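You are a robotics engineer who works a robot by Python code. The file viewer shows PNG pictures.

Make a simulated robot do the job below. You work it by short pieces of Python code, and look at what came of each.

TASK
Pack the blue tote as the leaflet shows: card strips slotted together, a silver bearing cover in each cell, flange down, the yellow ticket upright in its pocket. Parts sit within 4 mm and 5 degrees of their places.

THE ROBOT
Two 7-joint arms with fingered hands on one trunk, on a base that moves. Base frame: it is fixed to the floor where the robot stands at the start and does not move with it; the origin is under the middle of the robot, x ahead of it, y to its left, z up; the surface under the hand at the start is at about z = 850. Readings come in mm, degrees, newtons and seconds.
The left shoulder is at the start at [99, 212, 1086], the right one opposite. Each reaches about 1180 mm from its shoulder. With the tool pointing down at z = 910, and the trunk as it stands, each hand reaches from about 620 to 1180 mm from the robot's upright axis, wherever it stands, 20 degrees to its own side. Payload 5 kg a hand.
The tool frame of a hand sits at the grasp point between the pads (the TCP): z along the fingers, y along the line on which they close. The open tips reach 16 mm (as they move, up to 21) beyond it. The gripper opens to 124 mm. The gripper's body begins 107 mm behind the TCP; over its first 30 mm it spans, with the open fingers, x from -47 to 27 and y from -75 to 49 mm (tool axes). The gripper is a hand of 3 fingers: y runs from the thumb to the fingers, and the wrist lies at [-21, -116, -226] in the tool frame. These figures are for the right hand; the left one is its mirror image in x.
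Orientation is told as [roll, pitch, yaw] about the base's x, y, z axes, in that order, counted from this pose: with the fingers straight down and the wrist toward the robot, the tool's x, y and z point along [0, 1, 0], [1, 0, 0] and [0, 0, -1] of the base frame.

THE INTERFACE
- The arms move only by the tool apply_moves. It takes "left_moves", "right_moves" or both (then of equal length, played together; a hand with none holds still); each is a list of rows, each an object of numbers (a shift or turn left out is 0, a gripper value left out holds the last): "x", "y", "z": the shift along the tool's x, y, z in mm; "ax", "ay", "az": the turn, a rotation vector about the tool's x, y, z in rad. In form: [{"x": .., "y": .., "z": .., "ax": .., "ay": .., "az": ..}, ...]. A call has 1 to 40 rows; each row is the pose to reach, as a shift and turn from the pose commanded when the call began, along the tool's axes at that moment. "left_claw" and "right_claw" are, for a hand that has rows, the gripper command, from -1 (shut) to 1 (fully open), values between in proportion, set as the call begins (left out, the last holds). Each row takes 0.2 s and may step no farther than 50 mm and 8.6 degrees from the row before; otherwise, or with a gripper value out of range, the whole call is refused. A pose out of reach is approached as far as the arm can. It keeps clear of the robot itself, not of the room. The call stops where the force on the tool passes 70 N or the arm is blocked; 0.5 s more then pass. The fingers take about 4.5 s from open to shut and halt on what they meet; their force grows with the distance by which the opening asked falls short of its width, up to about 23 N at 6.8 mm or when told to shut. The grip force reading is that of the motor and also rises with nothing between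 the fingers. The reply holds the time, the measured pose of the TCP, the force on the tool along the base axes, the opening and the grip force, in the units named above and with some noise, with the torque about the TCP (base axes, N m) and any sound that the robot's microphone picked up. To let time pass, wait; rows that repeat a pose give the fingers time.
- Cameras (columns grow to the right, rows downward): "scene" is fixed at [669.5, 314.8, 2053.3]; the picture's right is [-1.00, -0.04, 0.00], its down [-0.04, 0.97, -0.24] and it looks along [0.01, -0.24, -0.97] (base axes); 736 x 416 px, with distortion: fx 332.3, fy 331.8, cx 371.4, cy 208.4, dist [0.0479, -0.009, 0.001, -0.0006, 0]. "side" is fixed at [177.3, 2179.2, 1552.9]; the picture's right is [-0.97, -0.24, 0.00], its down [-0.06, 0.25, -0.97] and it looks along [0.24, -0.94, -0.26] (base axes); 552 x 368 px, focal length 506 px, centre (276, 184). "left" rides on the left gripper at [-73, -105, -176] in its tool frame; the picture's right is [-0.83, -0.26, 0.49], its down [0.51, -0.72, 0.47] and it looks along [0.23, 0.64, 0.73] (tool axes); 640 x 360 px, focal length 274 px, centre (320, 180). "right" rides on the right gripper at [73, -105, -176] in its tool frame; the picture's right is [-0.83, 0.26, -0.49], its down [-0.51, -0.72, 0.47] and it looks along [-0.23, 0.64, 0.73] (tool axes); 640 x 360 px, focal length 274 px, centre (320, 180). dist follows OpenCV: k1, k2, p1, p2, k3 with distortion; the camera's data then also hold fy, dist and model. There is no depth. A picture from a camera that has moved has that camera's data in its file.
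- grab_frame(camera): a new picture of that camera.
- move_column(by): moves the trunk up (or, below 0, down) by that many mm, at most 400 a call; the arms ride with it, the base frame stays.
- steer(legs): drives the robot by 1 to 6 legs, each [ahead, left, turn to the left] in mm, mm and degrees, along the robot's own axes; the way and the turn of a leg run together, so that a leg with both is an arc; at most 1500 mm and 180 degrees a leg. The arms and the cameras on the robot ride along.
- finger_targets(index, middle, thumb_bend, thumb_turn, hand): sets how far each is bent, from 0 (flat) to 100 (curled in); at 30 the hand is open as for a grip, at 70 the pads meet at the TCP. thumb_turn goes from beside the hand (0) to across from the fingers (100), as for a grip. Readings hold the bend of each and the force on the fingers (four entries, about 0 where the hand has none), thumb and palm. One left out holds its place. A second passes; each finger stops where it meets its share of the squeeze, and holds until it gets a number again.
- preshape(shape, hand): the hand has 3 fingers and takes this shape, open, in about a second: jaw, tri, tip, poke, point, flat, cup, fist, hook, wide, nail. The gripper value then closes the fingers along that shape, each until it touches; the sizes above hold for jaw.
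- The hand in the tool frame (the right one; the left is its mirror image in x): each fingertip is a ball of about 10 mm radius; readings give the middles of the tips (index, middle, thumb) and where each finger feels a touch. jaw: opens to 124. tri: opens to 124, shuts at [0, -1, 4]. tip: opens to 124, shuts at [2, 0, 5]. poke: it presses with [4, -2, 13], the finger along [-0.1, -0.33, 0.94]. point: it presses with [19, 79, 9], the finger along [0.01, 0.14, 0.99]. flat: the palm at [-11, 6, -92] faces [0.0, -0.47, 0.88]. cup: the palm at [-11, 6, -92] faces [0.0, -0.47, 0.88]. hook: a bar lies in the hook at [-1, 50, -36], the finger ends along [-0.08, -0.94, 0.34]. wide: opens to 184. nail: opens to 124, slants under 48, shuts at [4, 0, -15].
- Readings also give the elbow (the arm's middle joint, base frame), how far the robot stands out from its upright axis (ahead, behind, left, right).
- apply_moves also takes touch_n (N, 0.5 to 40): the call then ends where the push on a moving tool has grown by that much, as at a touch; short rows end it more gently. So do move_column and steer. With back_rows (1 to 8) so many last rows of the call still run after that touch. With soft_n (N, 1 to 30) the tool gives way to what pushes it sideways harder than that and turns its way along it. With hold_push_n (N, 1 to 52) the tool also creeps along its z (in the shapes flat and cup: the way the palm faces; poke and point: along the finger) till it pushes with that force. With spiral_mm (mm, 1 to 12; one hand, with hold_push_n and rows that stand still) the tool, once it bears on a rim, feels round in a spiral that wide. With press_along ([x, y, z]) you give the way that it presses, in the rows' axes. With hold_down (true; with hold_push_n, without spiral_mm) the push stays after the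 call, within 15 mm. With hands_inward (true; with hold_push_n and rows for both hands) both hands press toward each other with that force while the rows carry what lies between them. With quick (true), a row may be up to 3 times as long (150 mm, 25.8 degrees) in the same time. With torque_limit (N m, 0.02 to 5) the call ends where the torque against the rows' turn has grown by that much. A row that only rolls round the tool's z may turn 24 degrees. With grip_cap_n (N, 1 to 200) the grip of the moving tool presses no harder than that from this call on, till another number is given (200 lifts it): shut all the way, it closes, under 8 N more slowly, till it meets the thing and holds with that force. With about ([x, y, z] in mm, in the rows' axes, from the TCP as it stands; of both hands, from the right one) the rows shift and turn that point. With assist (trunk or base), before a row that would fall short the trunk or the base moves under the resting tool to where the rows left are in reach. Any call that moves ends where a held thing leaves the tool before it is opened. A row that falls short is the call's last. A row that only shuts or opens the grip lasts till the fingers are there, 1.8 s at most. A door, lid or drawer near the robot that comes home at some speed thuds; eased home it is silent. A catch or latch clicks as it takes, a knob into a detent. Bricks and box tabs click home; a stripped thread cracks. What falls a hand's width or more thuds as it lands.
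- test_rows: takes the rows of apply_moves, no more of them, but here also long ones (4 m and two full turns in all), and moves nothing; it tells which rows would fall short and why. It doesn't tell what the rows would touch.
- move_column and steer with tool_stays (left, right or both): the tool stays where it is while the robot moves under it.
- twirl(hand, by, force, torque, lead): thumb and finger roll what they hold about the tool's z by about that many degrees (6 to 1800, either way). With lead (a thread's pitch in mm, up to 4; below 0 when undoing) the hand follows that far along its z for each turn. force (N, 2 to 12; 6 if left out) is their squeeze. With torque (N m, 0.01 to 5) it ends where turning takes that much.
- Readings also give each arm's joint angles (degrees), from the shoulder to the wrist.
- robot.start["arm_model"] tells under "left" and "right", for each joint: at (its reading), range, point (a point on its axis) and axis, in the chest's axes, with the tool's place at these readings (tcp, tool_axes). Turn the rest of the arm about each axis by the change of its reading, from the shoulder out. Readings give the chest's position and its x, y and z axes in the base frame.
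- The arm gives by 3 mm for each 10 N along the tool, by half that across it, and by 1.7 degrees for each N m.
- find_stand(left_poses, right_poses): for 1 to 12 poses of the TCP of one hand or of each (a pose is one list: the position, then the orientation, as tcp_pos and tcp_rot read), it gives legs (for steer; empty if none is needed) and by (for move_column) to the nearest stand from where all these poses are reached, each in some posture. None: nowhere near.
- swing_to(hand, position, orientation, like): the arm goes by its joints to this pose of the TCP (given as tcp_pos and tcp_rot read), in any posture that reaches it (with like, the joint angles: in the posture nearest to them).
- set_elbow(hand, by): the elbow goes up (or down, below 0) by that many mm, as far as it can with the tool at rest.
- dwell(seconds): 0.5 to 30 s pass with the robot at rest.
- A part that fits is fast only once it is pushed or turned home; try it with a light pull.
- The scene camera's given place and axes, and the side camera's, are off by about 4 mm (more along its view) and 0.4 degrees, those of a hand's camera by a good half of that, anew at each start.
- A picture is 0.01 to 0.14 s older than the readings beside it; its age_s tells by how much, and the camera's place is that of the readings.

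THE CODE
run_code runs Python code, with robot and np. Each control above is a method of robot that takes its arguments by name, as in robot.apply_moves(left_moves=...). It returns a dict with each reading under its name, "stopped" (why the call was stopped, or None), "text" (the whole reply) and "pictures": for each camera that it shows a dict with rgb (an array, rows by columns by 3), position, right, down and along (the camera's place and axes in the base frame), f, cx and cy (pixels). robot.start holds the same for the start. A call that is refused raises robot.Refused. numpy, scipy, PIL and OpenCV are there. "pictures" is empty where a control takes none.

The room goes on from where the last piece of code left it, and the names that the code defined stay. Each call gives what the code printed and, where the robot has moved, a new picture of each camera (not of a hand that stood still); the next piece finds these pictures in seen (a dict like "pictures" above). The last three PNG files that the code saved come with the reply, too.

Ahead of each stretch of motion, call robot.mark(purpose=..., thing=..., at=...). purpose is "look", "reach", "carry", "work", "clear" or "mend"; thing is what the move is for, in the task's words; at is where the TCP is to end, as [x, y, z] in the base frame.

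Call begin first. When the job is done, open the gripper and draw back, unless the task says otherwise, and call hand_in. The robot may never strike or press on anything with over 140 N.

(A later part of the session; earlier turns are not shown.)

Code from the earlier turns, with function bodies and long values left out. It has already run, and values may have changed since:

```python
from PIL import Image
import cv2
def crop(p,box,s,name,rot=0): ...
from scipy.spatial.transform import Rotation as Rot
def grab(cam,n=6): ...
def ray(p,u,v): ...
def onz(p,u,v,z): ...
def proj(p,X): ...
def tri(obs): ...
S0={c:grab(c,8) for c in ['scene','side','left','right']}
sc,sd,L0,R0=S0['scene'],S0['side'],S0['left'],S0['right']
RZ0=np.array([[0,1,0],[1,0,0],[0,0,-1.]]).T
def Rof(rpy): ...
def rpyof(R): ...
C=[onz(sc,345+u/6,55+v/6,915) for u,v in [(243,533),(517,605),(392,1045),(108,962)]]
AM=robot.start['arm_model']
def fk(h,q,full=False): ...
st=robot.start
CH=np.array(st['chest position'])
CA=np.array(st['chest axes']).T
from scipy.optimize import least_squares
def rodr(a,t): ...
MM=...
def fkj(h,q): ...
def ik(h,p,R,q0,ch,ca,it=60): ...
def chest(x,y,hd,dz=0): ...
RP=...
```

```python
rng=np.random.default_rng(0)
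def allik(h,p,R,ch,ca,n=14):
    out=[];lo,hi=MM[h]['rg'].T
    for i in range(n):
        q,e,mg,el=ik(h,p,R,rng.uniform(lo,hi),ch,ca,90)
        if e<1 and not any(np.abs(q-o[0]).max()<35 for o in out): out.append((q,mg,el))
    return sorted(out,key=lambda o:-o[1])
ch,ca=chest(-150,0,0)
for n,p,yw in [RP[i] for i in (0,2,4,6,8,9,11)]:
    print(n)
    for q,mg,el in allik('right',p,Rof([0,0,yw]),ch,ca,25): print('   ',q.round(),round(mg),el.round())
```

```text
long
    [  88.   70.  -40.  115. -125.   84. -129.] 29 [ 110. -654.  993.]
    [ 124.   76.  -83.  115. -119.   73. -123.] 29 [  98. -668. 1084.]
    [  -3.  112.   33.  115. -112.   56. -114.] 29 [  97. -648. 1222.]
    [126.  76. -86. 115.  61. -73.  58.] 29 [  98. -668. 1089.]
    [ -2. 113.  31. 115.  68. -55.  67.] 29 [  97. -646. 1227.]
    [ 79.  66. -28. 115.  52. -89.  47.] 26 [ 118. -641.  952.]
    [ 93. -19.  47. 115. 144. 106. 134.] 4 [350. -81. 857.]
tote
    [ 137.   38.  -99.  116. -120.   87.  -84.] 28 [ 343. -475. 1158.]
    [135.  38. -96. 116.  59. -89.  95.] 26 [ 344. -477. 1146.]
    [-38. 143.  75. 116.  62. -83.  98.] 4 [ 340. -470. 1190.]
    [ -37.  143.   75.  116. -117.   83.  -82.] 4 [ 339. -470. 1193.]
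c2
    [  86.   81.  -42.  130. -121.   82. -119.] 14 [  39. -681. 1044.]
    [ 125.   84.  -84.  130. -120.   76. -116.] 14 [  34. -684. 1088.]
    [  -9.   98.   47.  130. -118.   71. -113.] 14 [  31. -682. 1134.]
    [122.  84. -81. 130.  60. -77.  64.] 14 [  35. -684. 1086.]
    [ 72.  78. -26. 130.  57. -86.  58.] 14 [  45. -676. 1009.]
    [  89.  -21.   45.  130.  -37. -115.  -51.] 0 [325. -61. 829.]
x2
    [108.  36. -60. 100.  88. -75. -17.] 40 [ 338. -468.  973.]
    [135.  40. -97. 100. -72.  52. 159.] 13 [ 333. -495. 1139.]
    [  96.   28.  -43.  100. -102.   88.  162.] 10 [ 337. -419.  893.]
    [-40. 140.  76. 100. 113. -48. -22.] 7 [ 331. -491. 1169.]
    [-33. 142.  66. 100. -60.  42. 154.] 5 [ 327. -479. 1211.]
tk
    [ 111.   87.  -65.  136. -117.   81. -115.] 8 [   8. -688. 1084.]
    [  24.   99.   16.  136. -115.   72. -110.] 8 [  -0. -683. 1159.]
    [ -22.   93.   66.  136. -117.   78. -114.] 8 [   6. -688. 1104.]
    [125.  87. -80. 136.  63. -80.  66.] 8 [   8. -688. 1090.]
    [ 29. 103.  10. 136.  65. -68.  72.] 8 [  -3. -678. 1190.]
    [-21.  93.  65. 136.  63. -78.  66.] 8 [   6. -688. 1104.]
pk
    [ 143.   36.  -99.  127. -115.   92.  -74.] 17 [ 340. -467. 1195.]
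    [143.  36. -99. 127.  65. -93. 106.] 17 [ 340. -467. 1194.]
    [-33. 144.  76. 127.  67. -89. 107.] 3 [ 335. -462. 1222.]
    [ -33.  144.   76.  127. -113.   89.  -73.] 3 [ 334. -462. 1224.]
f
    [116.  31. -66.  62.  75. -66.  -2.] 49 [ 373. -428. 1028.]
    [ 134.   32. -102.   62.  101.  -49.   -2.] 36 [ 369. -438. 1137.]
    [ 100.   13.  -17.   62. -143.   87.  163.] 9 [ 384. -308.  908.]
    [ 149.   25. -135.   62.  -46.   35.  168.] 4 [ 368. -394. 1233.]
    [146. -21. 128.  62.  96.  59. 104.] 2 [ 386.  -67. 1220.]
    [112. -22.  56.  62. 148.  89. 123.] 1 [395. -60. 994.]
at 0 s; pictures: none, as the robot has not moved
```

```python
print('leaf TL',tri([(sc,228,269),(sd,180.5,156.5)]),'\nTR',tri([(sc,282.5,135.5),(sd,236.5,142)]),'\nBL',tri([(sc,300,286.5),(sd,211,222)]),'\nBR',tri([(sc,339,177),(sd,263,197),(R0,88,146),(L0,542,77)]))
print(L0['position'],R0['position'])
a_=np.array([np.cos(np.radians(15)),-np.sin(np.radians(15)),0]);l_=np.array([-a_[1],a_[0],0]);T=np.array([588,-62,895.])
LP=[('a',[1107,362,890],-35),('aU',[1107,362,980],-35),('d',[661,342,890],-40),('e',[723,491,890],-30),('nl',T-43*a_+92*l_,-60),('nlU',T-43*a_+92*l_+[0,0,90],-60),('nr',T-43*a_-92*l_,-60),('fm',T+43*a_,-60)]
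RP2=[RP[i] for i in (0,2,3,4,5,7,8,9,10)]+[('f',[862,-180,890],0),('cellf',[607,-160,890],30)]
def score(stand,verbose=False):
    ch,ca=chest(*stand);w=[]
    for h,PP,q0 in [('left',LP,[110,45,-65,100,65,-80,30]),('right',RP2,[120,50,-75,110,62,-80,55])]:
        for n,p,yw in PP:
            q,e,mg,el=ik(h,p,Rof([0,0,yw]),q0,ch,ca,40);w.append((mg-e,h[0]+n))
            if verbose:print('  ',h,n,q.round(),round(e,1),round(mg),el.round())
    return sorted(w)[:3]
res=[]
for hd in (0,-15,-25):
  for x in (-50,-100,-150):
    for y in (0,70,140):
        s=score((x,y,hd,0));res.append((s[0][0],(x,y,hd),[(round(a),b) for a,b in s]))
for r_ in sorted(res,reverse=True)[:10]:print(r_[1:])
score(sorted(res,reverse=True)[0][1]+(0,),True)
```

```text
leaf TL (array([1066.53,  266.51, 1122.18]), [np.float64(2.8816158546102955), np.float64(2.881615854610455)]) 
TR (array([ 958.18, -140.03, 1118.96]), [np.float64(0.6790475704853385), np.float64(0.6790475704852623)]) 
BL (array([923.14, 305.2 , 858.53]), [np.float64(4.613322931474361), np.float64(4.613322931474473)]) 
BR (array([ 811.01, -100.6 ,  858.78]), [np.float64(4.825640478040965), np.float64(4.650992750644737), np.float64(2.0175717625151592), np.float64(3.915554708791879)])
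[ 535.6  152.  1233.3] [ 589.5 -331.6 1329.8]
((-50, 140, -25), [(10, 'lnl'), (12, 'rpk'), (12, 'lnlU')])
((-50, 70, -25), [(-8, 'laU'), (6, 'la'), (8, 'lnl')])
((-50, 140, -15), [(-13, 'laU'), (1, 'la'), (6, 'rpk')])
((-50, 70, -15), [(-68, 'la'), (-22, 'laU'), (6, 'rtk')])
((-50, 0, -25), [(-270, 'laU'), (-189, 'la'), (6, 'lnr')])
((-150, 70, -25), [(-508, 'la'), (-483, 'laU'), (17, 'rf')])
((-100, 0, -25), [(-658, 'la'), (-490, 'laU'), (12, 'lnr')])
((-150, 0, 0), [(-709, 'la'), (-255, 'laU'), (8, 'rtk')])
((-100, 70, -15), [(-771, 'laU'), (-626, 'la'), (12, 'rtk')])
((-150, 0, -25), [(-826, 'la'), (-741, 'laU'), (13, 'rf')])
   left a [119.  47. -56.  28.  82. -68. -34.] 0.0 26 [ 585.  438. 1063.]
   left aU [128.  44. -56.  22.  78. -73. -36.] 0.0 20 [ 591.  414. 1119.]
   left d [ 96. 104. -61. 126.  88. -50.  12.] 0.0 18 [ 272.  744. 1142.]
   left e [ 97. 109. -66. 112.  98. -47.  -1.] 0.0 32 [ 233.  752. 1158.]
   left nl [105.  65. -61. 134.  71. -71.  32.] 0.0 10 [ 506.  579. 1019.]
   left nlU [114.  63. -58. 132.  81. -78.  32.] 0.0 12 [ 522.  564. 1055.]
   left nr [114.  40. -71. 127.  61. -80.  49.] 0.0 17 [ 593.  387. 1012.]
   left fm [109.  50. -65. 119.  67. -74.  32.] 0.0 25 [ 568.  465. 1004.]
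   right long [117.  57. -74. 107.  64. -71.  41.] 0.0 37 [  49. -562. 1050.]
   right tote [129.  27. -88. 120.  57. -87.  83.] 0.0 24 [ 272. -449. 1105.]
   right toteU [137.  27. -84. 118.  67. -89.  81.] 0.0 26 [ 267. -444. 1171.]
   right c2 [116.  67. -73. 122.  64. -72.  46.] 0.0 22 [ -34. -573. 1057.]
   right x1 [117.  34. -74. 103. 105. -71. -34.] 0.0 41 [ 222. -485. 1029.]
   right x2U [124.  24. -71.  99. 106. -75. -25.] 0.0 40 [ 291. -431. 1077.]
   right tk [117.  71. -72. 128.  67. -74.  48.] 0.0 16 [ -71. -573. 1067.]
   right pk [136.  28. -90. 132.  62. -90.  94.] 0.0 12 [ 259. -454. 1157.]
   right pkU [142.  29. -85. 129.  72. -92.  91.] 0.0 15 [ 247. -450. 1208.]
   right f [122.  14. -78.  68.  64. -66.  30.] 0.0 37 [ 341. -370. 1055.]
   right cellf [117.  40. -75. 110.  78. -65.  15.] 0.0 34 [ 180. -512. 1035.]
at 0 s; pictures: none, as the robot has not moved
```

```python
res=[]
for hd in (-18,-23,-28):
  for x in (-40,-60,-80):
    for y in (110,150,190):
        s=score((x,y,hd,0));res.append((s[0][0],(x,y,hd),[(round(a),b) for a,b in s]))
for r_ in sorted(res,reverse=True)[:12]:print(r_[1:])
```

```text
((-60, 190, -28), [(12, 'lnl'), (15, 'rpk'), (15, 'lnlU')])
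((-60, 150, -28), [(10, 'lnl'), (13, 'lnlU'), (15, 'rpk')])
((-40, 190, -28), [(10, 'lnl'), (12, 'rpk'), (12, 'lnlU')])
((-40, 150, -23), [(9, 'rpk'), (10, 'lnl'), (12, 'rpkU')])
((-40, 190, -23), [(9, 'rpk'), (12, 'rpkU'), (13, 'lnl')])
((-40, 110, -23), [(8, 'lnl'), (10, 'rpk'), (11, 'lnlU')])
((-40, 150, -28), [(8, 'lnl'), (10, 'lnlU'), (12, 'rpk')])
((-60, 110, -28), [(7, 'laU'), (9, 'lnl'), (11, 'lnlU')])
((-40, 150, -18), [(7, 'rpk'), (9, 'rpkU'), (13, 'lnl')])
((-40, 110, -28), [(6, 'lnl'), (9, 'lnlU'), (12, 'lnr')])
((-40, 190, -18), [(6, 'rpk'), (9, 'rpkU'), (15, 'lnl')])
((-40, 110, -18), [(6, 'laU'), (8, 'rpk'), (9, 'rtk')])
at 0 s; pictures: none, as the robot has not moved
```

```python
th=np.radians(-25.7);V=np.array([[np.sin(th)/th,-(1-np.cos(th))/th],[(1-np.cos(th))/th,np.sin(th)/th]])
leg=np.linalg.solve(V,[-54,179]);print(leg)
robot.mark(purpose='reach',thing='long card strip',at=[395,-493,1154])
r=robot.steer(legs=[[float(leg[0]),float(leg[1]),-25.7]]);print(r['text']);last=r
S1={c:grab(c,5) for c in ['scene','side','left','right']}
```

```text
[-93.24 163.88]
time: 2.2
left_tcp_pos: [617.9, 105.1, 1058.0]
left_tcp_rot: [0.0, 0.1, -25.2]
left_wrist_force: [0.0, -0.4, -0.2]
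left_ft_torque: [-0.03, -0.01, 0.01]
left_grip_width: 124.0
left_gripper_force: 0.0
left_shape: jaw
left_bend: [30.0, 30.0, 30.0, 97.0]
left_finger forces: [0.1, 0.0, 0.0, 0.0, 0.1, 0.0]
left_fingertips: [[-9.1, 71.2, 4.0], [16.0, 70.8, 4.8], [0.4, -72.3, 1.9]]
left_joint angles: [103.5, 48.4, -31.6, 127.9, 64.2, -115.2, 54.2]
left_elbow: [558.0, 501.5, 987.9]
right_tcp_pos: [398.6, -487.4, 1154.4]
right_tcp_rot: [0.1, -0.1, -25.3]
right_wrist_force: [-0.3, -0.2, -0.1]
right_ft_torque: [0.06, 0.02, 0.0]
right_grip_width: 123.7
right_gripper_force: 0.0
right_shape: jaw
right_bend: [30.0, 30.0, 30.0, 97.0]
right_finger forces: [0.1, 0.0, 0.0, 0.1, 0.0, 0.1]
right_fingertips: [[9.0, 71.5, 4.3], [-15.7, 71.3, 5.1], [0.1, -72.0, 2.5]]
right_joint angles: [25.0, 120.7, 27.9, 107.7, 103.5, -61.6, 33.8]
right_elbow: [-156.5, -458.5, 1334.1]
trunk travel left (down, up): [-275.0, 289.0]
robot x, y, heading: [-58.5, 174.8, -25.0]
stands out: [791.0, 297.0, 651.0, 711.0]
chest position: [19.0, 138.9, 1099.0]
chest axes: [[0.7296, -0.3443, -0.5908], [0.4272, 0.9042, 0.0006], [0.534, -0.2528, 0.8068]]
at 2 s; pictures: scene, right, left, side
```

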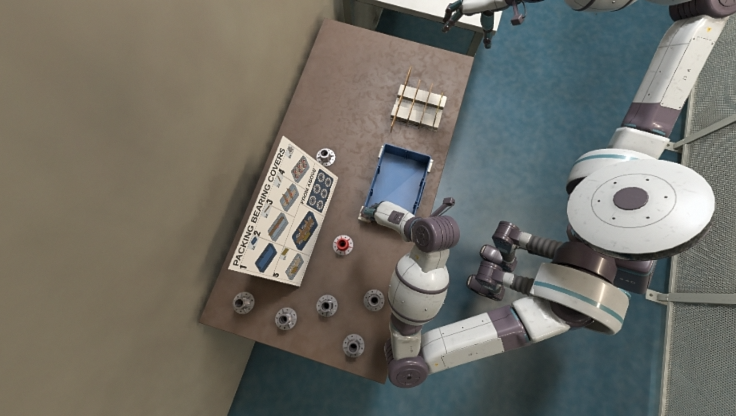

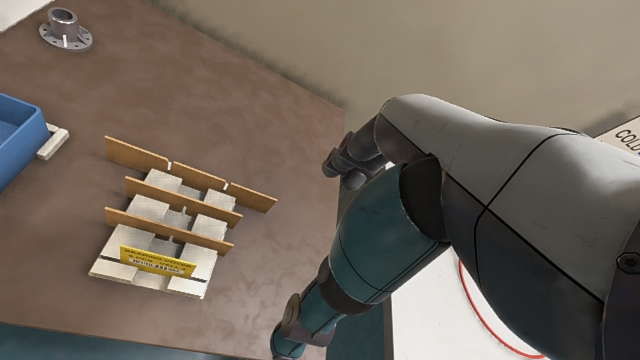

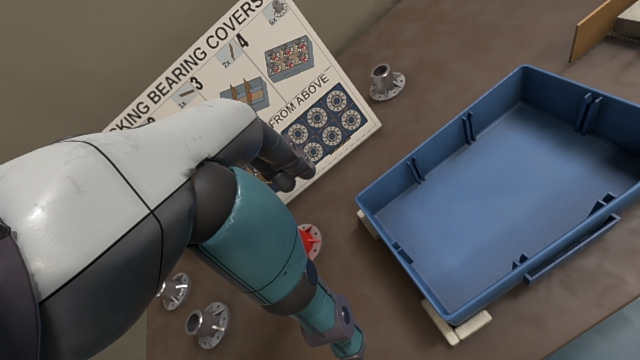

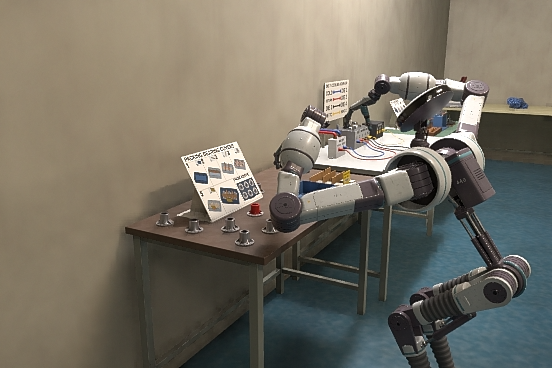

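```python
from PIL import ImageDraw
def view(p,box,s,name,pts=None,lines=None,gamma=1.0,grid=10):
    a=p.get('f32',p['rgb']).astype(float)
    a=(255*(a/255)**gamma).clip(0,255).astype(np.uint8)
    im=Image.fromarray(a).crop(box);im=im.resize((int(im.width*s),int(im.height*s)),Image.BICUBIC)
    d=ImageDraw.Draw(im)
    if grid:
        for u in range((box[0]//grid+1)*grid,box[2],grid):
            x=(u-box[0])*s;d.line([x,0,x,6],fill=(255,255,0));
            if u%(2*grid)==0:d.text((x+2,6),str(u),fill=(255,255,0))
        for v in range((box[1]//grid+1)*grid,box[3],grid):
            y=(v-box[1])*s;d.line([0,y,6,y],fill=(255,255,0))
            if v%(2*grid)==0:d.text((8,y-5),str(v),fill=(255,255,0))
    if pts is not None:
        for u,v in (proj(p,np.array(pts,float))-box[:2])*s:
            d.line([u-4,v,u+4,v],fill=(255,0,0));d.line([u,v-4,u,v+4],fill=(255,0,0))
    if lines is not None:
        for ln in lines:
            uv=(proj(p,np.array(ln,float))-box[:2])*s;d.line([tuple(x) for x in uv],fill=(0,255,0))
    im.save(name)
L1,R1=S1['left'],S1['right']
view(L1,(450,50,640,190),7,'a.png',gamma=.65)
view(L1,(345,140,545,355),6,'b.png',gamma=.65)
view(L1,(495,170,640,300),9,'c.png',gamma=.65)
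for p in (L1,R1):print(p['position'],p['right'],p['along'])
```

```text
[ 493.    85.4 1232.7] [-0.59 -0.64 -0.49] [ 0.68 -0.06 -0.73]
[ 335.3 -376.7 1329.2] [-0.12 -0.86  0.49] [ 0.48 -0.48 -0.73]
at 2 s; pictures: a.png, b.png, c.png
```

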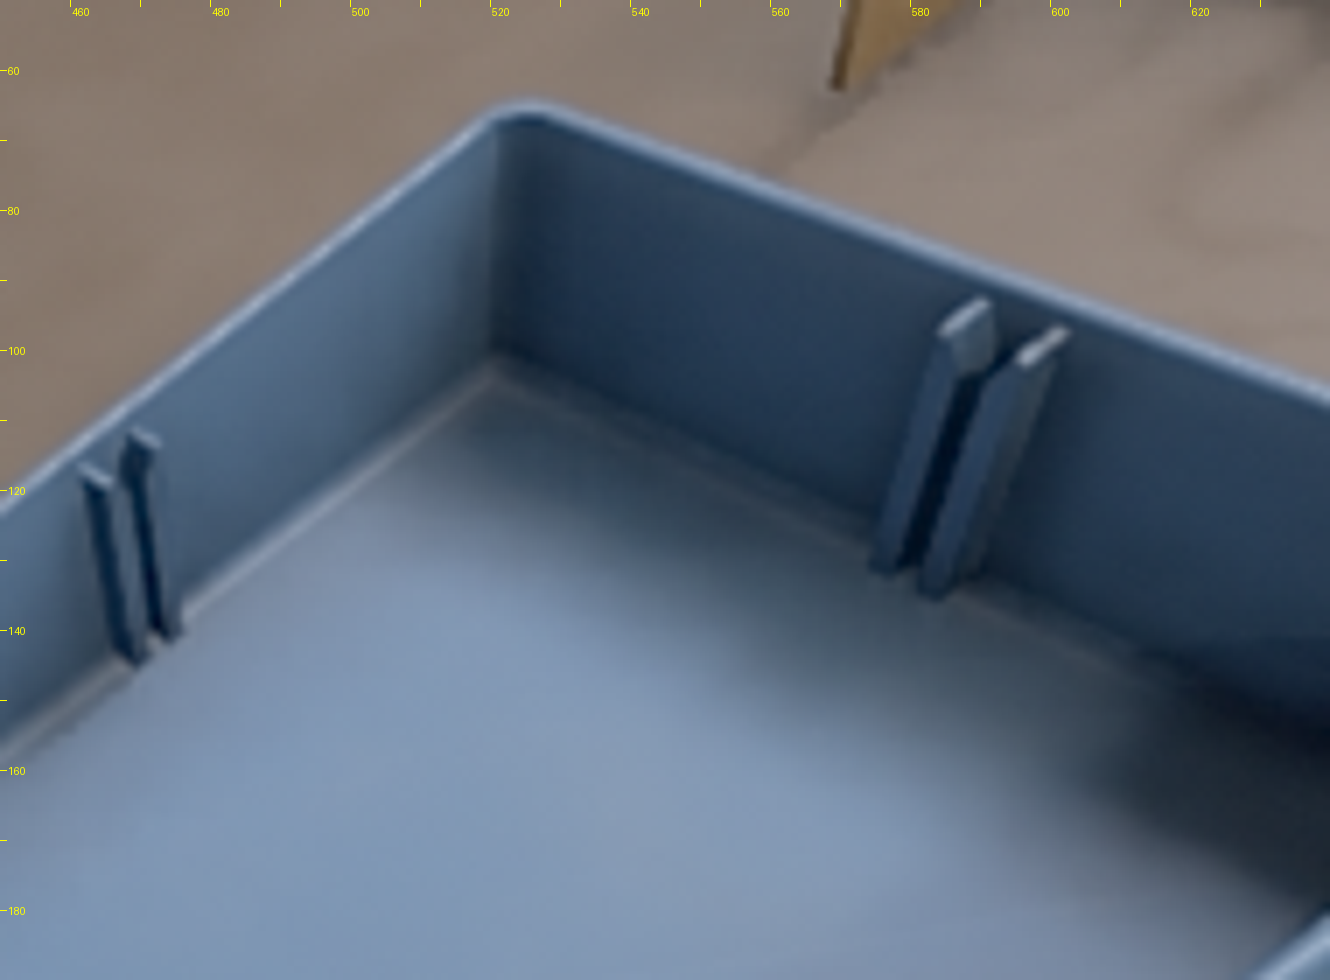

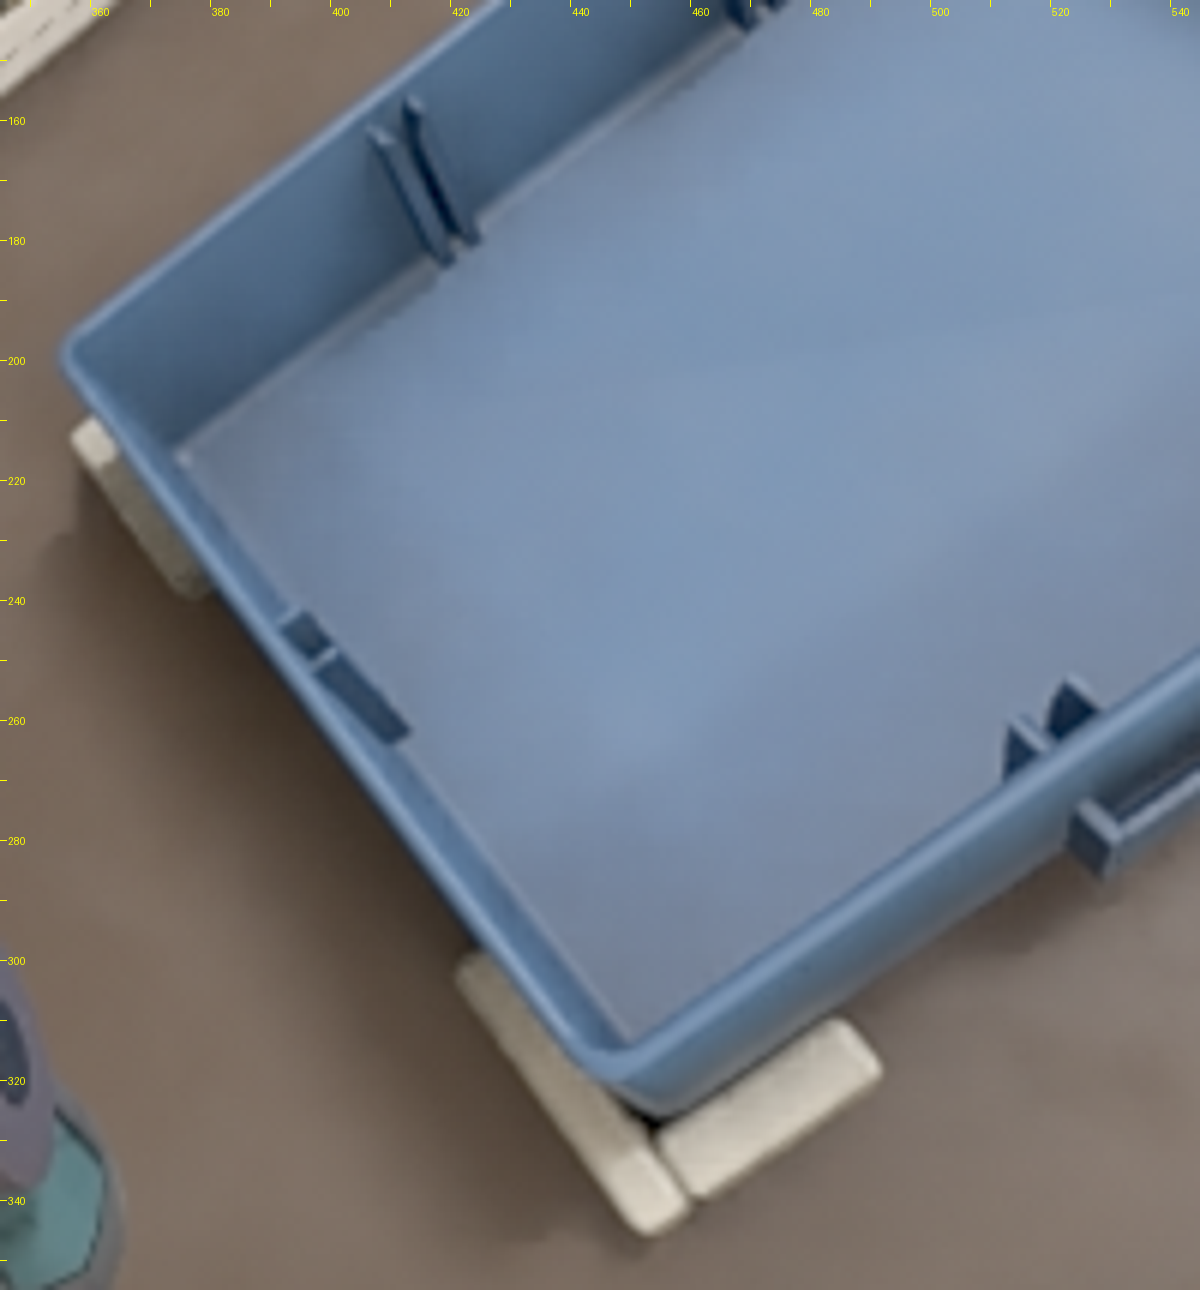

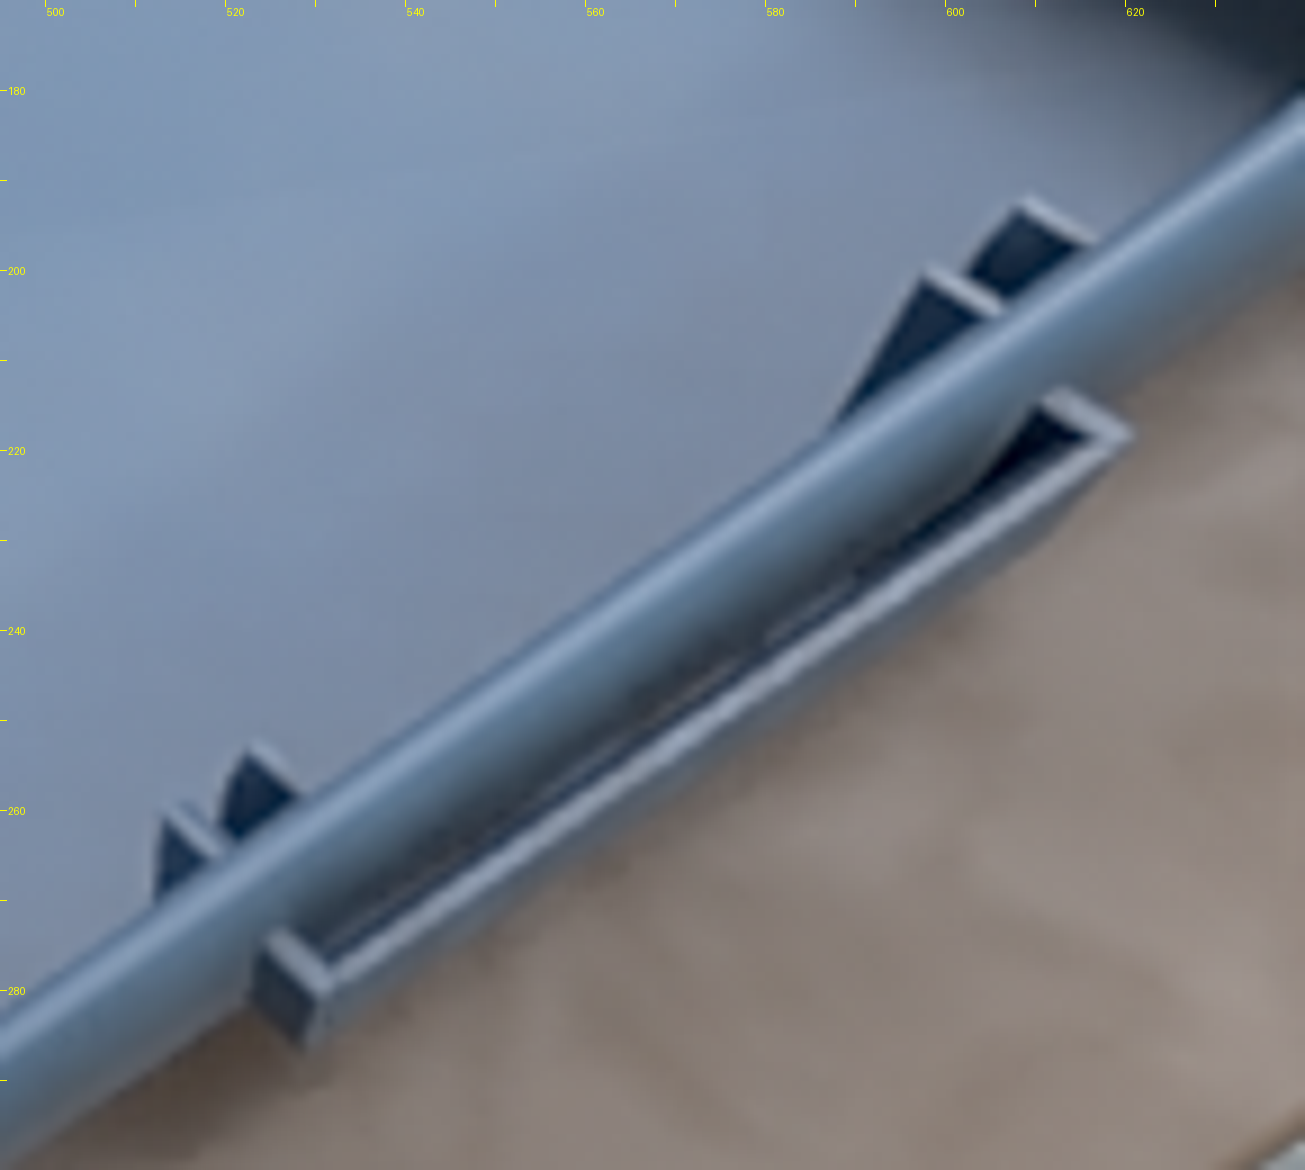

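```python
view(R1,(80,120,290,310),6,'a.png')
view(R1,(0,0,130,200),6,'b.png',gamma=.8)
view(L1,(350,0,640,130),5,'c.png',gamma=.7)
```

```text
at 2 s; pictures: a.png, b.png, c.png
```

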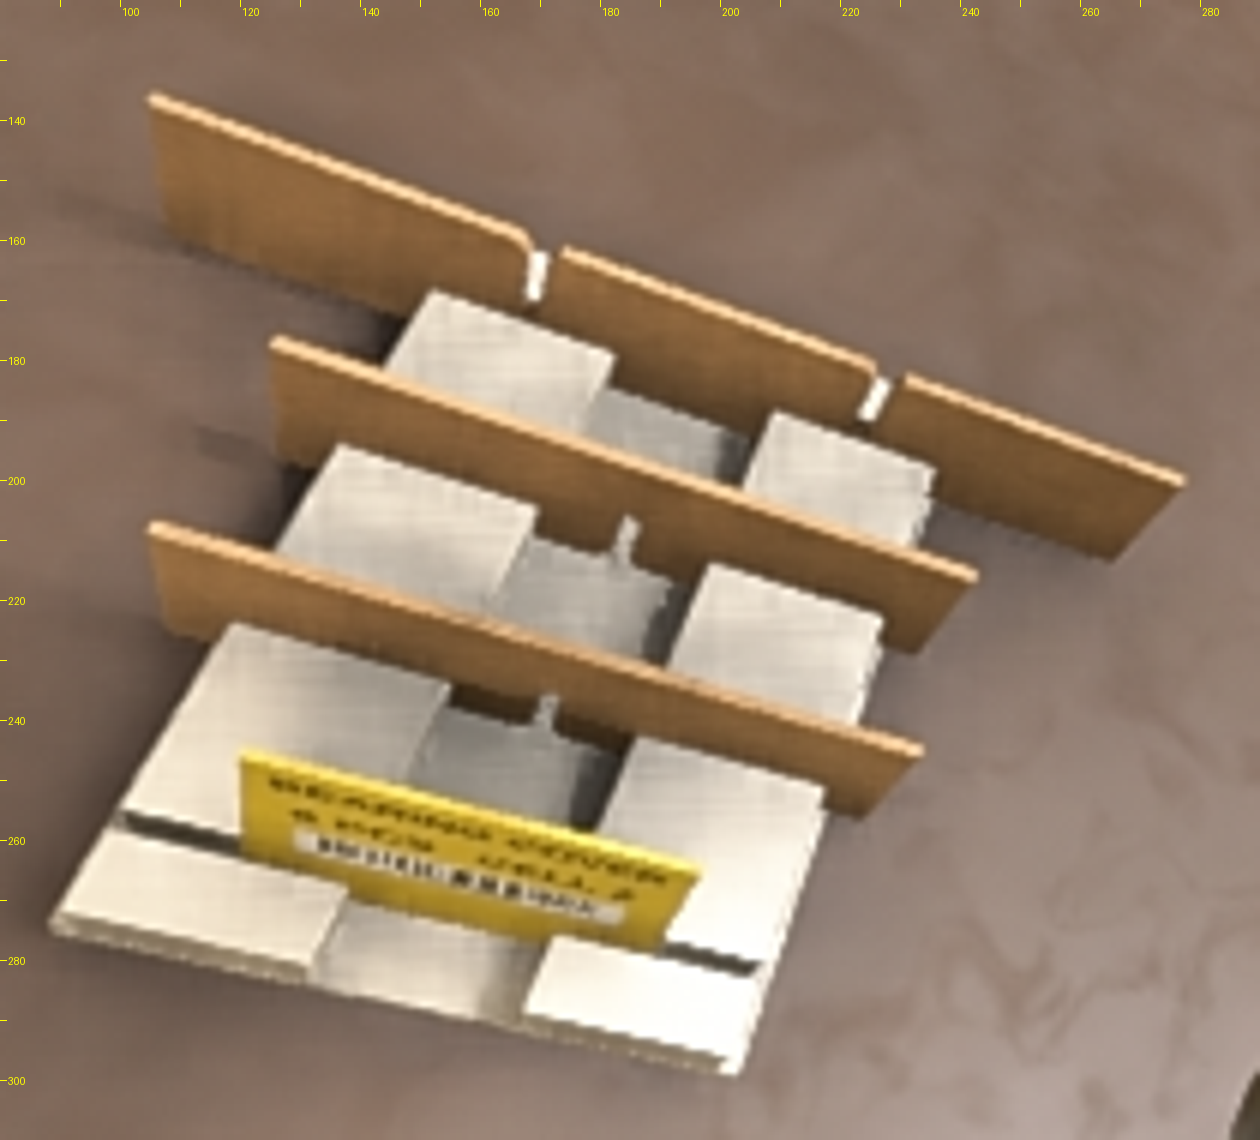

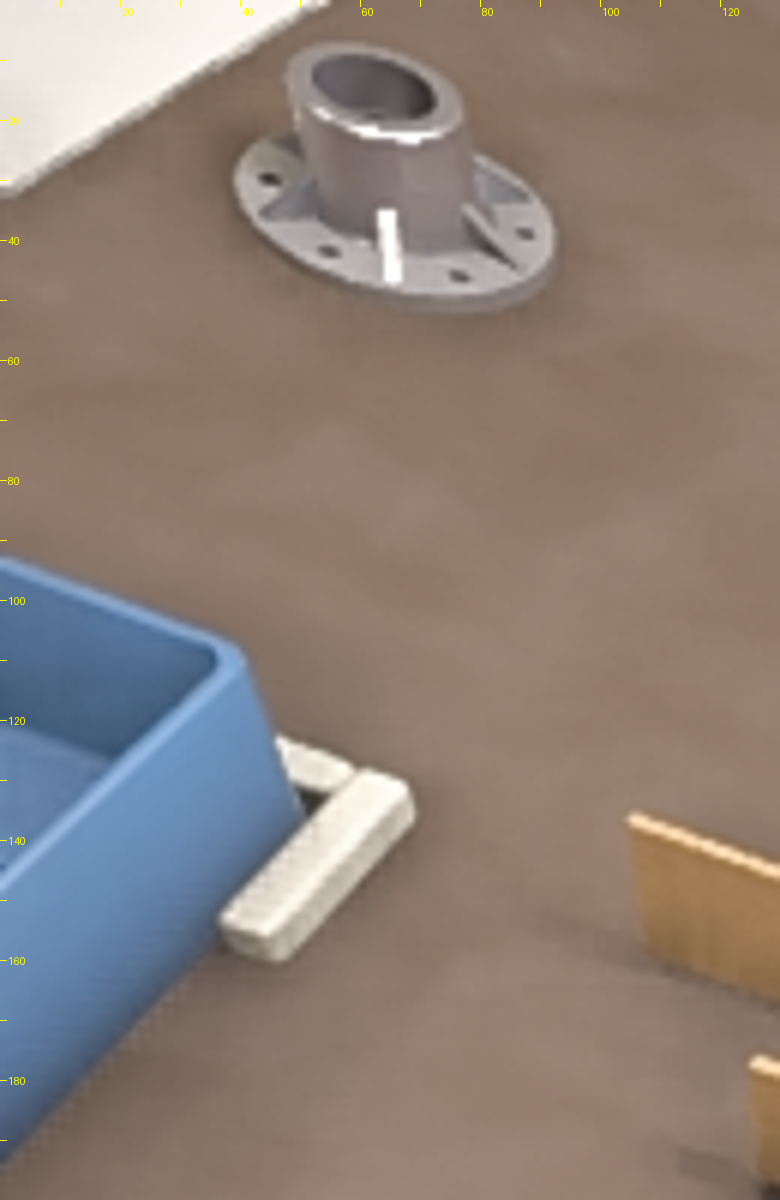

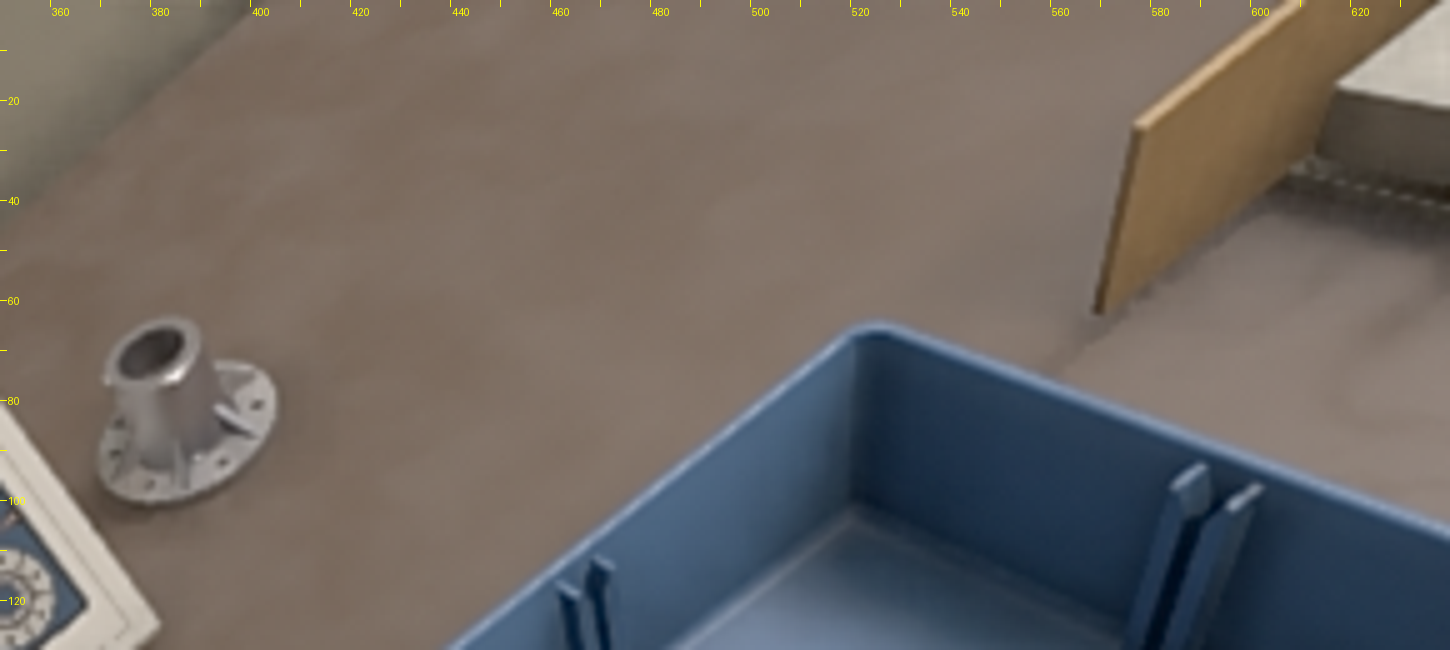

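```python
PAR={};OBS=[];PIC={}
def par(n,v,s):
    PAR[n]=[v,v,s]  # value, prior, sigma
for c,(sp,sa) in dict(left=(2,.22),right=(2,.22),scene=(5,.4),side=(5,.4)).items():
    for i in range(6): par(f'{c}{i}',0,sp if i<3 else sa)
def addpic(n,cam,p):
    PIC[n]=(cam,p)
    if cam in('left','right'):
        for i in range(6): par(f'{n}_{i}',0,.45 if i<3 else .07)
def vals(): return {k:v[0] for k,v in PAR.items()}
def fix(p,cam,g=None,n=None):
    g=g or vals()
    d=np.array([g[f'{cam}{i}']+g.get(f'{n}_{i}',0) for i in range(6)])
    M=np.array([p['right'],p['down'],p['along']]).T
    q=dict(p);q['position']=p['position']+M@d[:3]
    M=M@cv2.Rodrigues(np.radians(d[3:]))[0];q['right'],q['down'],q['along']=M.T
    return q
def cp(n,g=None): return fix(PIC[n][1],PIC[n][0],g,n)
def fr(x,y,yaw,A,L,z):
    c,s=np.cos(np.radians(yaw)),np.sin(np.radians(yaw));return np.array([x+c*A-s*L,y+s*A+c*L,z])
def TT(g,A,L,z): return fr(g['tx'],g['ty'],g['tyaw'],A,L,z)
for n,v,s in [('tx',588,30),('ty',-62,30),('tyaw',-15,5),('hw',86,20),('hl',141,20),('zr',915,20),('zf',853,2),('zt',910,20),('rd',9,5),('rt',5,5),('rb',3.5,5),('cs',46,10),('pA',95,20),('pL',48,20),('pz',890,30),
  ('lx',580,30),('ly',-428,30),('lyaw',-15,5),('lh',138,20),('sz',907,20),('sb',856,20),('1x',531,30),('1y',-416,30),('1yaw',-15,5),('2x',483,30),('2y',-401,30),('2yaw',-15,5),('ch',84,20),('kx',438,30),('ky',-388,30),('kyaw',-15,5),('kh',44,20),('kz',925,30)]: par(n,v,s)
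def ob(pic,f,u,v,s=.4): OBS.append((pic,'p',f,u,v,s))
def obl(pic,f,u,v,s=.5): OBS.append((pic,'l',f,u,v,s))
def cr(x0,y0,s): return lambda u,v:(x0+u/s,y0+v/s)
def ribL(sa,sl,k,top): return lambda g:TT(g,sa*(g['hw']-g['rd']),sl*g['cs']+k*(g['rt'] if top else g['rb']),g['zt'] if top else g['zf'])
def ribS(sl,k,top): return lambda g:TT(g,k*(g['rt'] if top else g['rb']),sl*(g['hl']-g['rd']),g['zt'] if top else g['zf'])
def rimL(sa): return lambda g:[TT(g,sa*g['hw'],k*100,g['zr']) for k in(-1,1)]
def rimS(sl): return lambda g:[TT(g,k*60,sl*g['hl'],g['zr']) for k in(-1,1)]
def sp(n,k,top=True,A=0):
    return lambda g:fr(g[n+'x'],g[n+'y'],g[n+'yaw'],A,k*g[{'l':'lh','k':'kh'}.get(n,'ch')],(g['kz'] if n=='k' else g['sz']) if top else g['sb'])
def free(n,X):
    for i in range(3): par(f'{n}#{i}',X[i],50)
    return lambda g:np.array([g[f'{n}#{i}'] for i in range(3)])
for n,c,p in [('L0','left',L0),('L1','left',L1),('R0','right',R0),('R1','right',R1),('sc','scene',sc),('sd','side',sd)]: addpic(n,c,p)
c=cr(450,50,7)
for f,uv in [(ribS(-1,1,1),(944,331)),(ribS(-1,-1,1),(1024,362)),(ribS(-1,1,0),(881,573)),(ribS(-1,-1,0),(929,598)),(ribL(1,-1,1,1),(108,484)),(ribL(1,-1,-1,1),(157,443)),(ribL(1,-1,1,0),(143,664)),(ribL(1,-1,-1,0),(175,640))]: ob('L1',f,*c(*uv))
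for f,uv in [(rimL(1),(100,428)),(rimL(1),(400,190)),(rimS(-1),(700,161)),(rimS(-1),(1250,364))]: obl('L1',f,*c(*uv))
c=cr(345,140,6)
for f,uv in [(ribL(1,1,1,1),(386,140)),(ribL(1,1,-1,1),(420,108)),(ribL(1,1,1,0),(449,264)),(ribL(1,1,-1,0),(476,242)),(ribS(1,1,1),(301,609)),(ribS(1,-1,1),(333,652))]: ob('L1',f,*c(*uv))
for f,uv in [(rimL(1),(200,235)),(rimS(1),(150,468)),(rimS(1),(500,940)),(rimL(-1),(800,946))]: obl('L1',f,*c(*uv))
c=cr(495,170,9)
for f,uv in [(ribL(-1,1,1,1),(174,809)),(ribL(-1,1,-1,1),(256,745)),(ribL(-1,-1,1,1),(930,268)),(ribL(-1,-1,-1,1),(1025,200)),(lambda g:TT(g,-g['pA'],g['pL'],g['pz']),(325,982)),(lambda g:TT(g,-g['pA'],-g['pL'],g['pz']),(1112,434))]: ob('L1',f,*c(*uv))
obl('L1',rimL(-1),*c(1200,193))
c=cr(450,80,4)
for f,uv in [(ribL(1,1,1,1),(529,213)),(ribL(1,1,-1,1),(581,196)),(ribL(1,1,1,0),(491,335)),(ribL(1,1,-1,0),(526,325)),(ribS(1,1,1),(315,548)),(ribS(1,-1,1),(333,590))]: ob('L0',f,*c(*uv))
for f,uv in [(rimL(1),(300,247)),(rimL(1),(700,122)),(rimS(1),(200,396)),(rimS(1),(420,840)),(rimL(-1),(650,958))]: obl('L0',f,*c(*uv))
c=cr(80,120,6)
for f,uv in [(sp('l',1),(151,97)),(sp('l',-1),(1185,481)),(sp('l',-1,0,-1.5),(1113,562)),(sp('1',1),(272,341)),(sp('1',-1),(977,576)),(sp('1',-1,0,-1.5),(915,655)),(sp('2',1),(151,526)),(sp('2',-1),(923,750)),(sp('2',-1,0,-1.5),(862,820)),(sp('2',1,0,-1.5),(164,632)),(sp('k',1),(242,754)),(sp('k',-1),(702,868))]: ob('R1',f,*c(*uv))
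c=cr(350,0,5);ob('L1',sp('l',1),*c(1139,126));ob('L1',sp('l',1,0),*c(1099,314));ob('R0',sp('l',1),465/4,100+871/4)
ft=free('ft',[862,-180,900]);ob('R1',ft,374/6,88/6);ob('R0',ft,636/4,100+148/4);ob('L1',ft,*c(152,350))
for f,uv in [(rimL(1),(100,597)),(rimS(-1),(100,786))]: obl('R1',f,uv[0]/6,uv[1]/6)
for f,uv in [(rimL(1),(100,550)),(rimS(-1),(100,795))]: obl('R0',f,uv[0]/4,100+uv[1]/4)
H={'R1':[(u/6,v/6) for u,v in [(269,179),(329,251),(459,276),(525,233)]],'R0':[(u/4,100+v/4) for u,v in [(559,175),(568,232),(641,258),(700,228)]],'L1':[c(*x) for x in [(115,453),(150,484),(222,462),(257,405)]]}
par('fang',0,100);par('hr',30,10);par('hz',855,3)
for n in H:
    print(n,[round(np.degrees(np.arctan2(*(onz(PIC[n][1],u,v,855)-[862,-180,0])[1::-1]))) for u,v in H[n]])
c=cr(380,58,12)
for f,uv in [(sp('l',-1),(375,90)),(sp('l',1),(137,828)),(sp('1',-1),(479,256)),(sp('2',-1),(627,300)),(sp('k',-1),(752,416))]: ob('sc',f,*c(*uv),s=.7)
def solve(verbose=True):
    ks=list(PAR);x0=np.array([PAR[k][0] for k in ks]);pr=np.array([PAR[k][1] for k in ks]);sg=np.array([PAR[k][2] for k in ks])
    def res(x,det=False):
        g=dict(zip(ks,x));cs={n:cp(n,g) for n in PIC};o=[]
        for pic,t,f,u,v,s in OBS:
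            uv=proj(cs[pic],np.array(f(g)))
            if t=='p': o.append((uv[0]-[u,v])/s)
            else:
                d=uv[1]-uv[0];d/=np.linalg.norm(d);o.append(np.array([(d[0]*(v-uv[0,1])-d[1]*(u-uv[0,0]))/s]))
        if det:return o
        return np.concatenate(o+[(x-pr)/sg])
    s=least_squares(res,x0,loss='soft_l1',f_scale=2,x_scale='jac',max_nfev=25)
    for k,v in zip(ks,s.x):PAR[k][0]=v
    sd_=np.sqrt(np.diag(np.linalg.inv(s.jac.T@s.jac)))
    if verbose:
        print('; '.join(f'{k} {v:.2f}±{e:.2f}' for k,v,e in zip(ks,s.x,sd_) if '_' not in k))
        o=res(s.x,True);print('rms',np.sqrt(np.mean(np.concatenate(o)**2)),[(i,OBS[i][0],e.round(1)) for i,e in enumerate(o) if np.abs(e).max()>2])
solve()
```

```text
R1 [90, 148, -140, -66]
R0 [96, 157, -138, -75]
L1 [36, 88, 154, -132]
left0 0.28±1.42; left1 -1.30±1.40; left2 0.09±1.34; left3 0.10±0.15; left4 0.09±0.14; left5 -0.01±0.14; right0 -0.14±1.84; right1 -0.78±1.56; right2 2.08±1.63; right3 0.09±0.17; right4 0.32±0.21; right5 0.06±0.15; scene0 -0.40±4.45; scene1 -1.31±4.48; scene2 1.34±4.88; scene3 -0.01±0.20; scene4 -0.12±0.23; scene5 -0.05±0.34; side0 -0.00±5.00; side1 -0.00±5.00; side2 0.00±5.00; side3 -0.00±0.40; side4 0.00±0.40; side5 -0.00±0.40; tx 591.82±1.39; ty -63.33±1.33; tyaw -14.72±0.17; hw 88.04±0.41; hl 137.94±0.63; zr 919.77±1.51; zf 853.62±1.64; zt 915.30±1.50; rd 8.27±0.20; rt 5.45±0.11; rb 4.18±0.17; cs 45.93±0.24; pA 96.63±0.48; pL 48.48±0.37; pz 888.74±1.80; lx 584.27±1.85; ly -423.98±2.28; lyaw -14.75±0.26; lh 135.59±0.67; sz 916.46±1.59; sb 856.53±1.81; 1x 535.67±1.78; 1y -410.94±2.17; 1yaw -14.72±0.33; 2x 487.20±1.69; 2y -398.04±2.12; 2yaw -14.65±0.26; ch 85.27±0.44; kx 443.28±2.09; ky -386.13±1.99; kyaw -14.50±0.46; kh 44.79±0.70; kz 934.82±5.08; ft#0 866.21±2.54; ft#1 -181.42±1.95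; ft#2 898.11±2.02; fang 0.00±100.00; hr 30.00±10.00; hz 855.00±3.00
rms 0.5753596660748271 []
at 2 s; pictures: none, as the robot has not moved
```

```python
PAR['fang']=[33,33,30]
def hole(k): return lambda g:np.array([g['ft#0']+g['hr']*np.cos(np.radians(g['fang']+60*k)),g['ft#1']+g['hr']*np.sin(np.radians(g['fang']+60*k)),g['hz']])
for n,k0 in [('R1',1),('R0',1),('L1',0)]:
    for i,(u,v) in enumerate(H[n]): ob(n,hole(k0+i),u,v,.3)
solve()
from scipy.spatial.transform import Slerp
from scipy.ndimage import gaussian_filter1d
LOG=[]
def pose(h,r=None):
    r=r or last;return np.array(r[h+'_tcp_pos'],float),Rof(r[h+'_tcp_rot'])
def rows_of(p0,R0_,PS):
    out=[]
    for p,R in PS:
        d=R0_.T@(p-p0);w=Rot.from_matrix(R0_.T@R).as_rotvec()
        out.append(dict(zip(['x','y','z','ax','ay','az'],map(float,np.r_[d,w]))))
    return out
def path(p0,R0_,wps,n=None,speed=150,blend=15):
    ps=[np.array(p0,float)]+[np.array(w[0],float) for w in wps];Rs=[R0_]
    for w in wps: Rs.append(Rs[-1] if w[1] is None else (Rof(w[1]) if np.ndim(w[1])==1 else w[1]))
    seg=[max(np.linalg.norm(ps[i+1]-ps[i]),np.degrees(Rot.from_matrix(Rs[i].T@Rs[i+1]).magnitude())*5.5,1e-3) for i in range(len(wps))]
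    s=np.r_[0,np.cumsum(seg)];N=600;ss=np.linspace(0,s[-1],N)
    X=np.stack([np.interp(ss,s,[p[i] for p in ps]) for i in range(3)],1)
    W=(Rot.from_matrix(R0_).inv()*Slerp(s,Rot.from_matrix(Rs))(np.clip(ss,0,s[-1]))).as_rotvec()
    Y=np.c_[X,W]
    if len(wps)>1 and blend:
        Yp=np.vstack([2*Y[0]-Y[:0:-1],Y,2*Y[-1]-Y[-2::-1]]);Y=gaussian_filter1d(Yp,blend/s[-1]*N,axis=0)[N-1:2*N-1]
    n=n or int(np.clip(np.ceil(s[-1]/speed/.2),2,40))
    t=np.arange(1,n+1)/n;a=.25
    u=np.where(t<a,t*t/(2*a*(1-a)),np.where(t>1-a,1-(1-t)**2/(2*a*(1-a)),(t-a/2)/(1-a)))
    Z=np.stack([np.interp(u*s[-1],ss,Y[:,i]) for i in range(6)],1)
    return [(z[:3],R0_@Rot.from_rotvec(z[3:]).as_matrix()) for z in Z]
def brief(r,hs):
    print('t',r['time'],'stopped',r['stopped'])
    for h in hs: print(' ',h,*[f'{k}={r.get(h+"_"+k)}' for k in ['tcp_pos','tcp_rot','wrist_force','ft_torque','grip_width','gripper_force','finger forces','fingertips','joint angles','elbow']])
    for ln in r['text'].split('\n'):
        if ln.split(':')[0] not in robot.start: print('  +',ln)
def go(left=None,right=None,n=None,speed=150,blend=15,test=False,hold=0,**kw):
    global last
    W={h:w for h,w in(('left',left),('right',right)) if w is not None}
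    if n is None: n=max(len(path(*pose(h),w,None,speed,blend)) for h,w in W.items())
    a={}
    for h,w in W.items():
        rw=rows_of(*pose(h),path(*pose(h),w,n,speed,blend));a[h+'_moves']=rw+[rw[-1]]*hold
    if test: print(robot.test_rows(**a)['text']);return
    last=robot.apply_moves(**a,**kw);LOG.append(last);brief(last,W);return last
def claw(w): return float(np.clip(w/62-1,-1,1))
go(left=[([655,335,1010],[0,0,-55])],test=True)
view(sd,(245,70,345,190),10,'a.png',gamma=.7)
view(L0,(405,0,540,115),9,'b.png',gamma=.8)
view(R0,(5,10,125,140),9,'c.png')
```

```text
left0 0.34±1.41; left1 -1.08±1.37; left2 0.14±1.27; left3 0.10±0.14; left4 0.09±0.14; left5 -0.02±0.14; right0 -0.04±1.83; right1 -0.87±1.53; right2 2.32±1.56; right3 0.04±0.16; right4 0.32±0.20; right5 0.05±0.14; scene0 -0.40±4.44; scene1 -1.32±4.48; scene2 1.32±4.88; scene3 -0.01±0.20; scene4 -0.12±0.23; scene5 -0.04±0.34; side0 0.00±5.00; side1 -0.00±5.00; side2 -0.00±5.00; side3 -0.00±0.40; side4 -0.00±0.40; side5 0.00±0.40; tx 591.77±1.37; ty -63.40±1.30; tyaw -14.72±0.17; hw 88.11±0.38; hl 138.06±0.58; zr 919.36±1.33; zf 853.20±1.43; zt 914.90±1.32; rd 8.28±0.20; rt 5.46±0.11; rb 4.19±0.17; cs 45.97±0.23; pA 96.71±0.45; pL 48.53±0.36; pz 888.30±1.64; lx 584.13±1.81; ly -424.29±2.14; lyaw -14.78±0.25; lh 135.67±0.62; sz 916.07±1.40; sb 856.10±1.61; 1x 535.52±1.75; 1y -411.26±2.04; 1yaw -14.75±0.32; 2x 487.05±1.66; 2y -398.33±2.00; 2yaw -14.68±0.26; ch 85.30±0.41; kx 443.14±2.08; ky -386.39±1.90; kyaw -14.53±0.46; kh 44.80±0.70; kz 934.54±5.04; ft#0 867.22±2.34; ft#1 -181.70±1.85; ft#2 896.89±1.65; fang 40.77±0.42; hr 29.00±0.19; hz 856.42±1.69
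rms 0.546885998380744 []
every row is in reach
left fingertips at the last pose, as now bent (base frame): [[688.0, 273.0, 1007.0], [709.0, 287.0, 1006.0], [614.0, 395.0, 1009.0]]
at 2 s; pictures: scene, side, a.png, b.png, c.png
```

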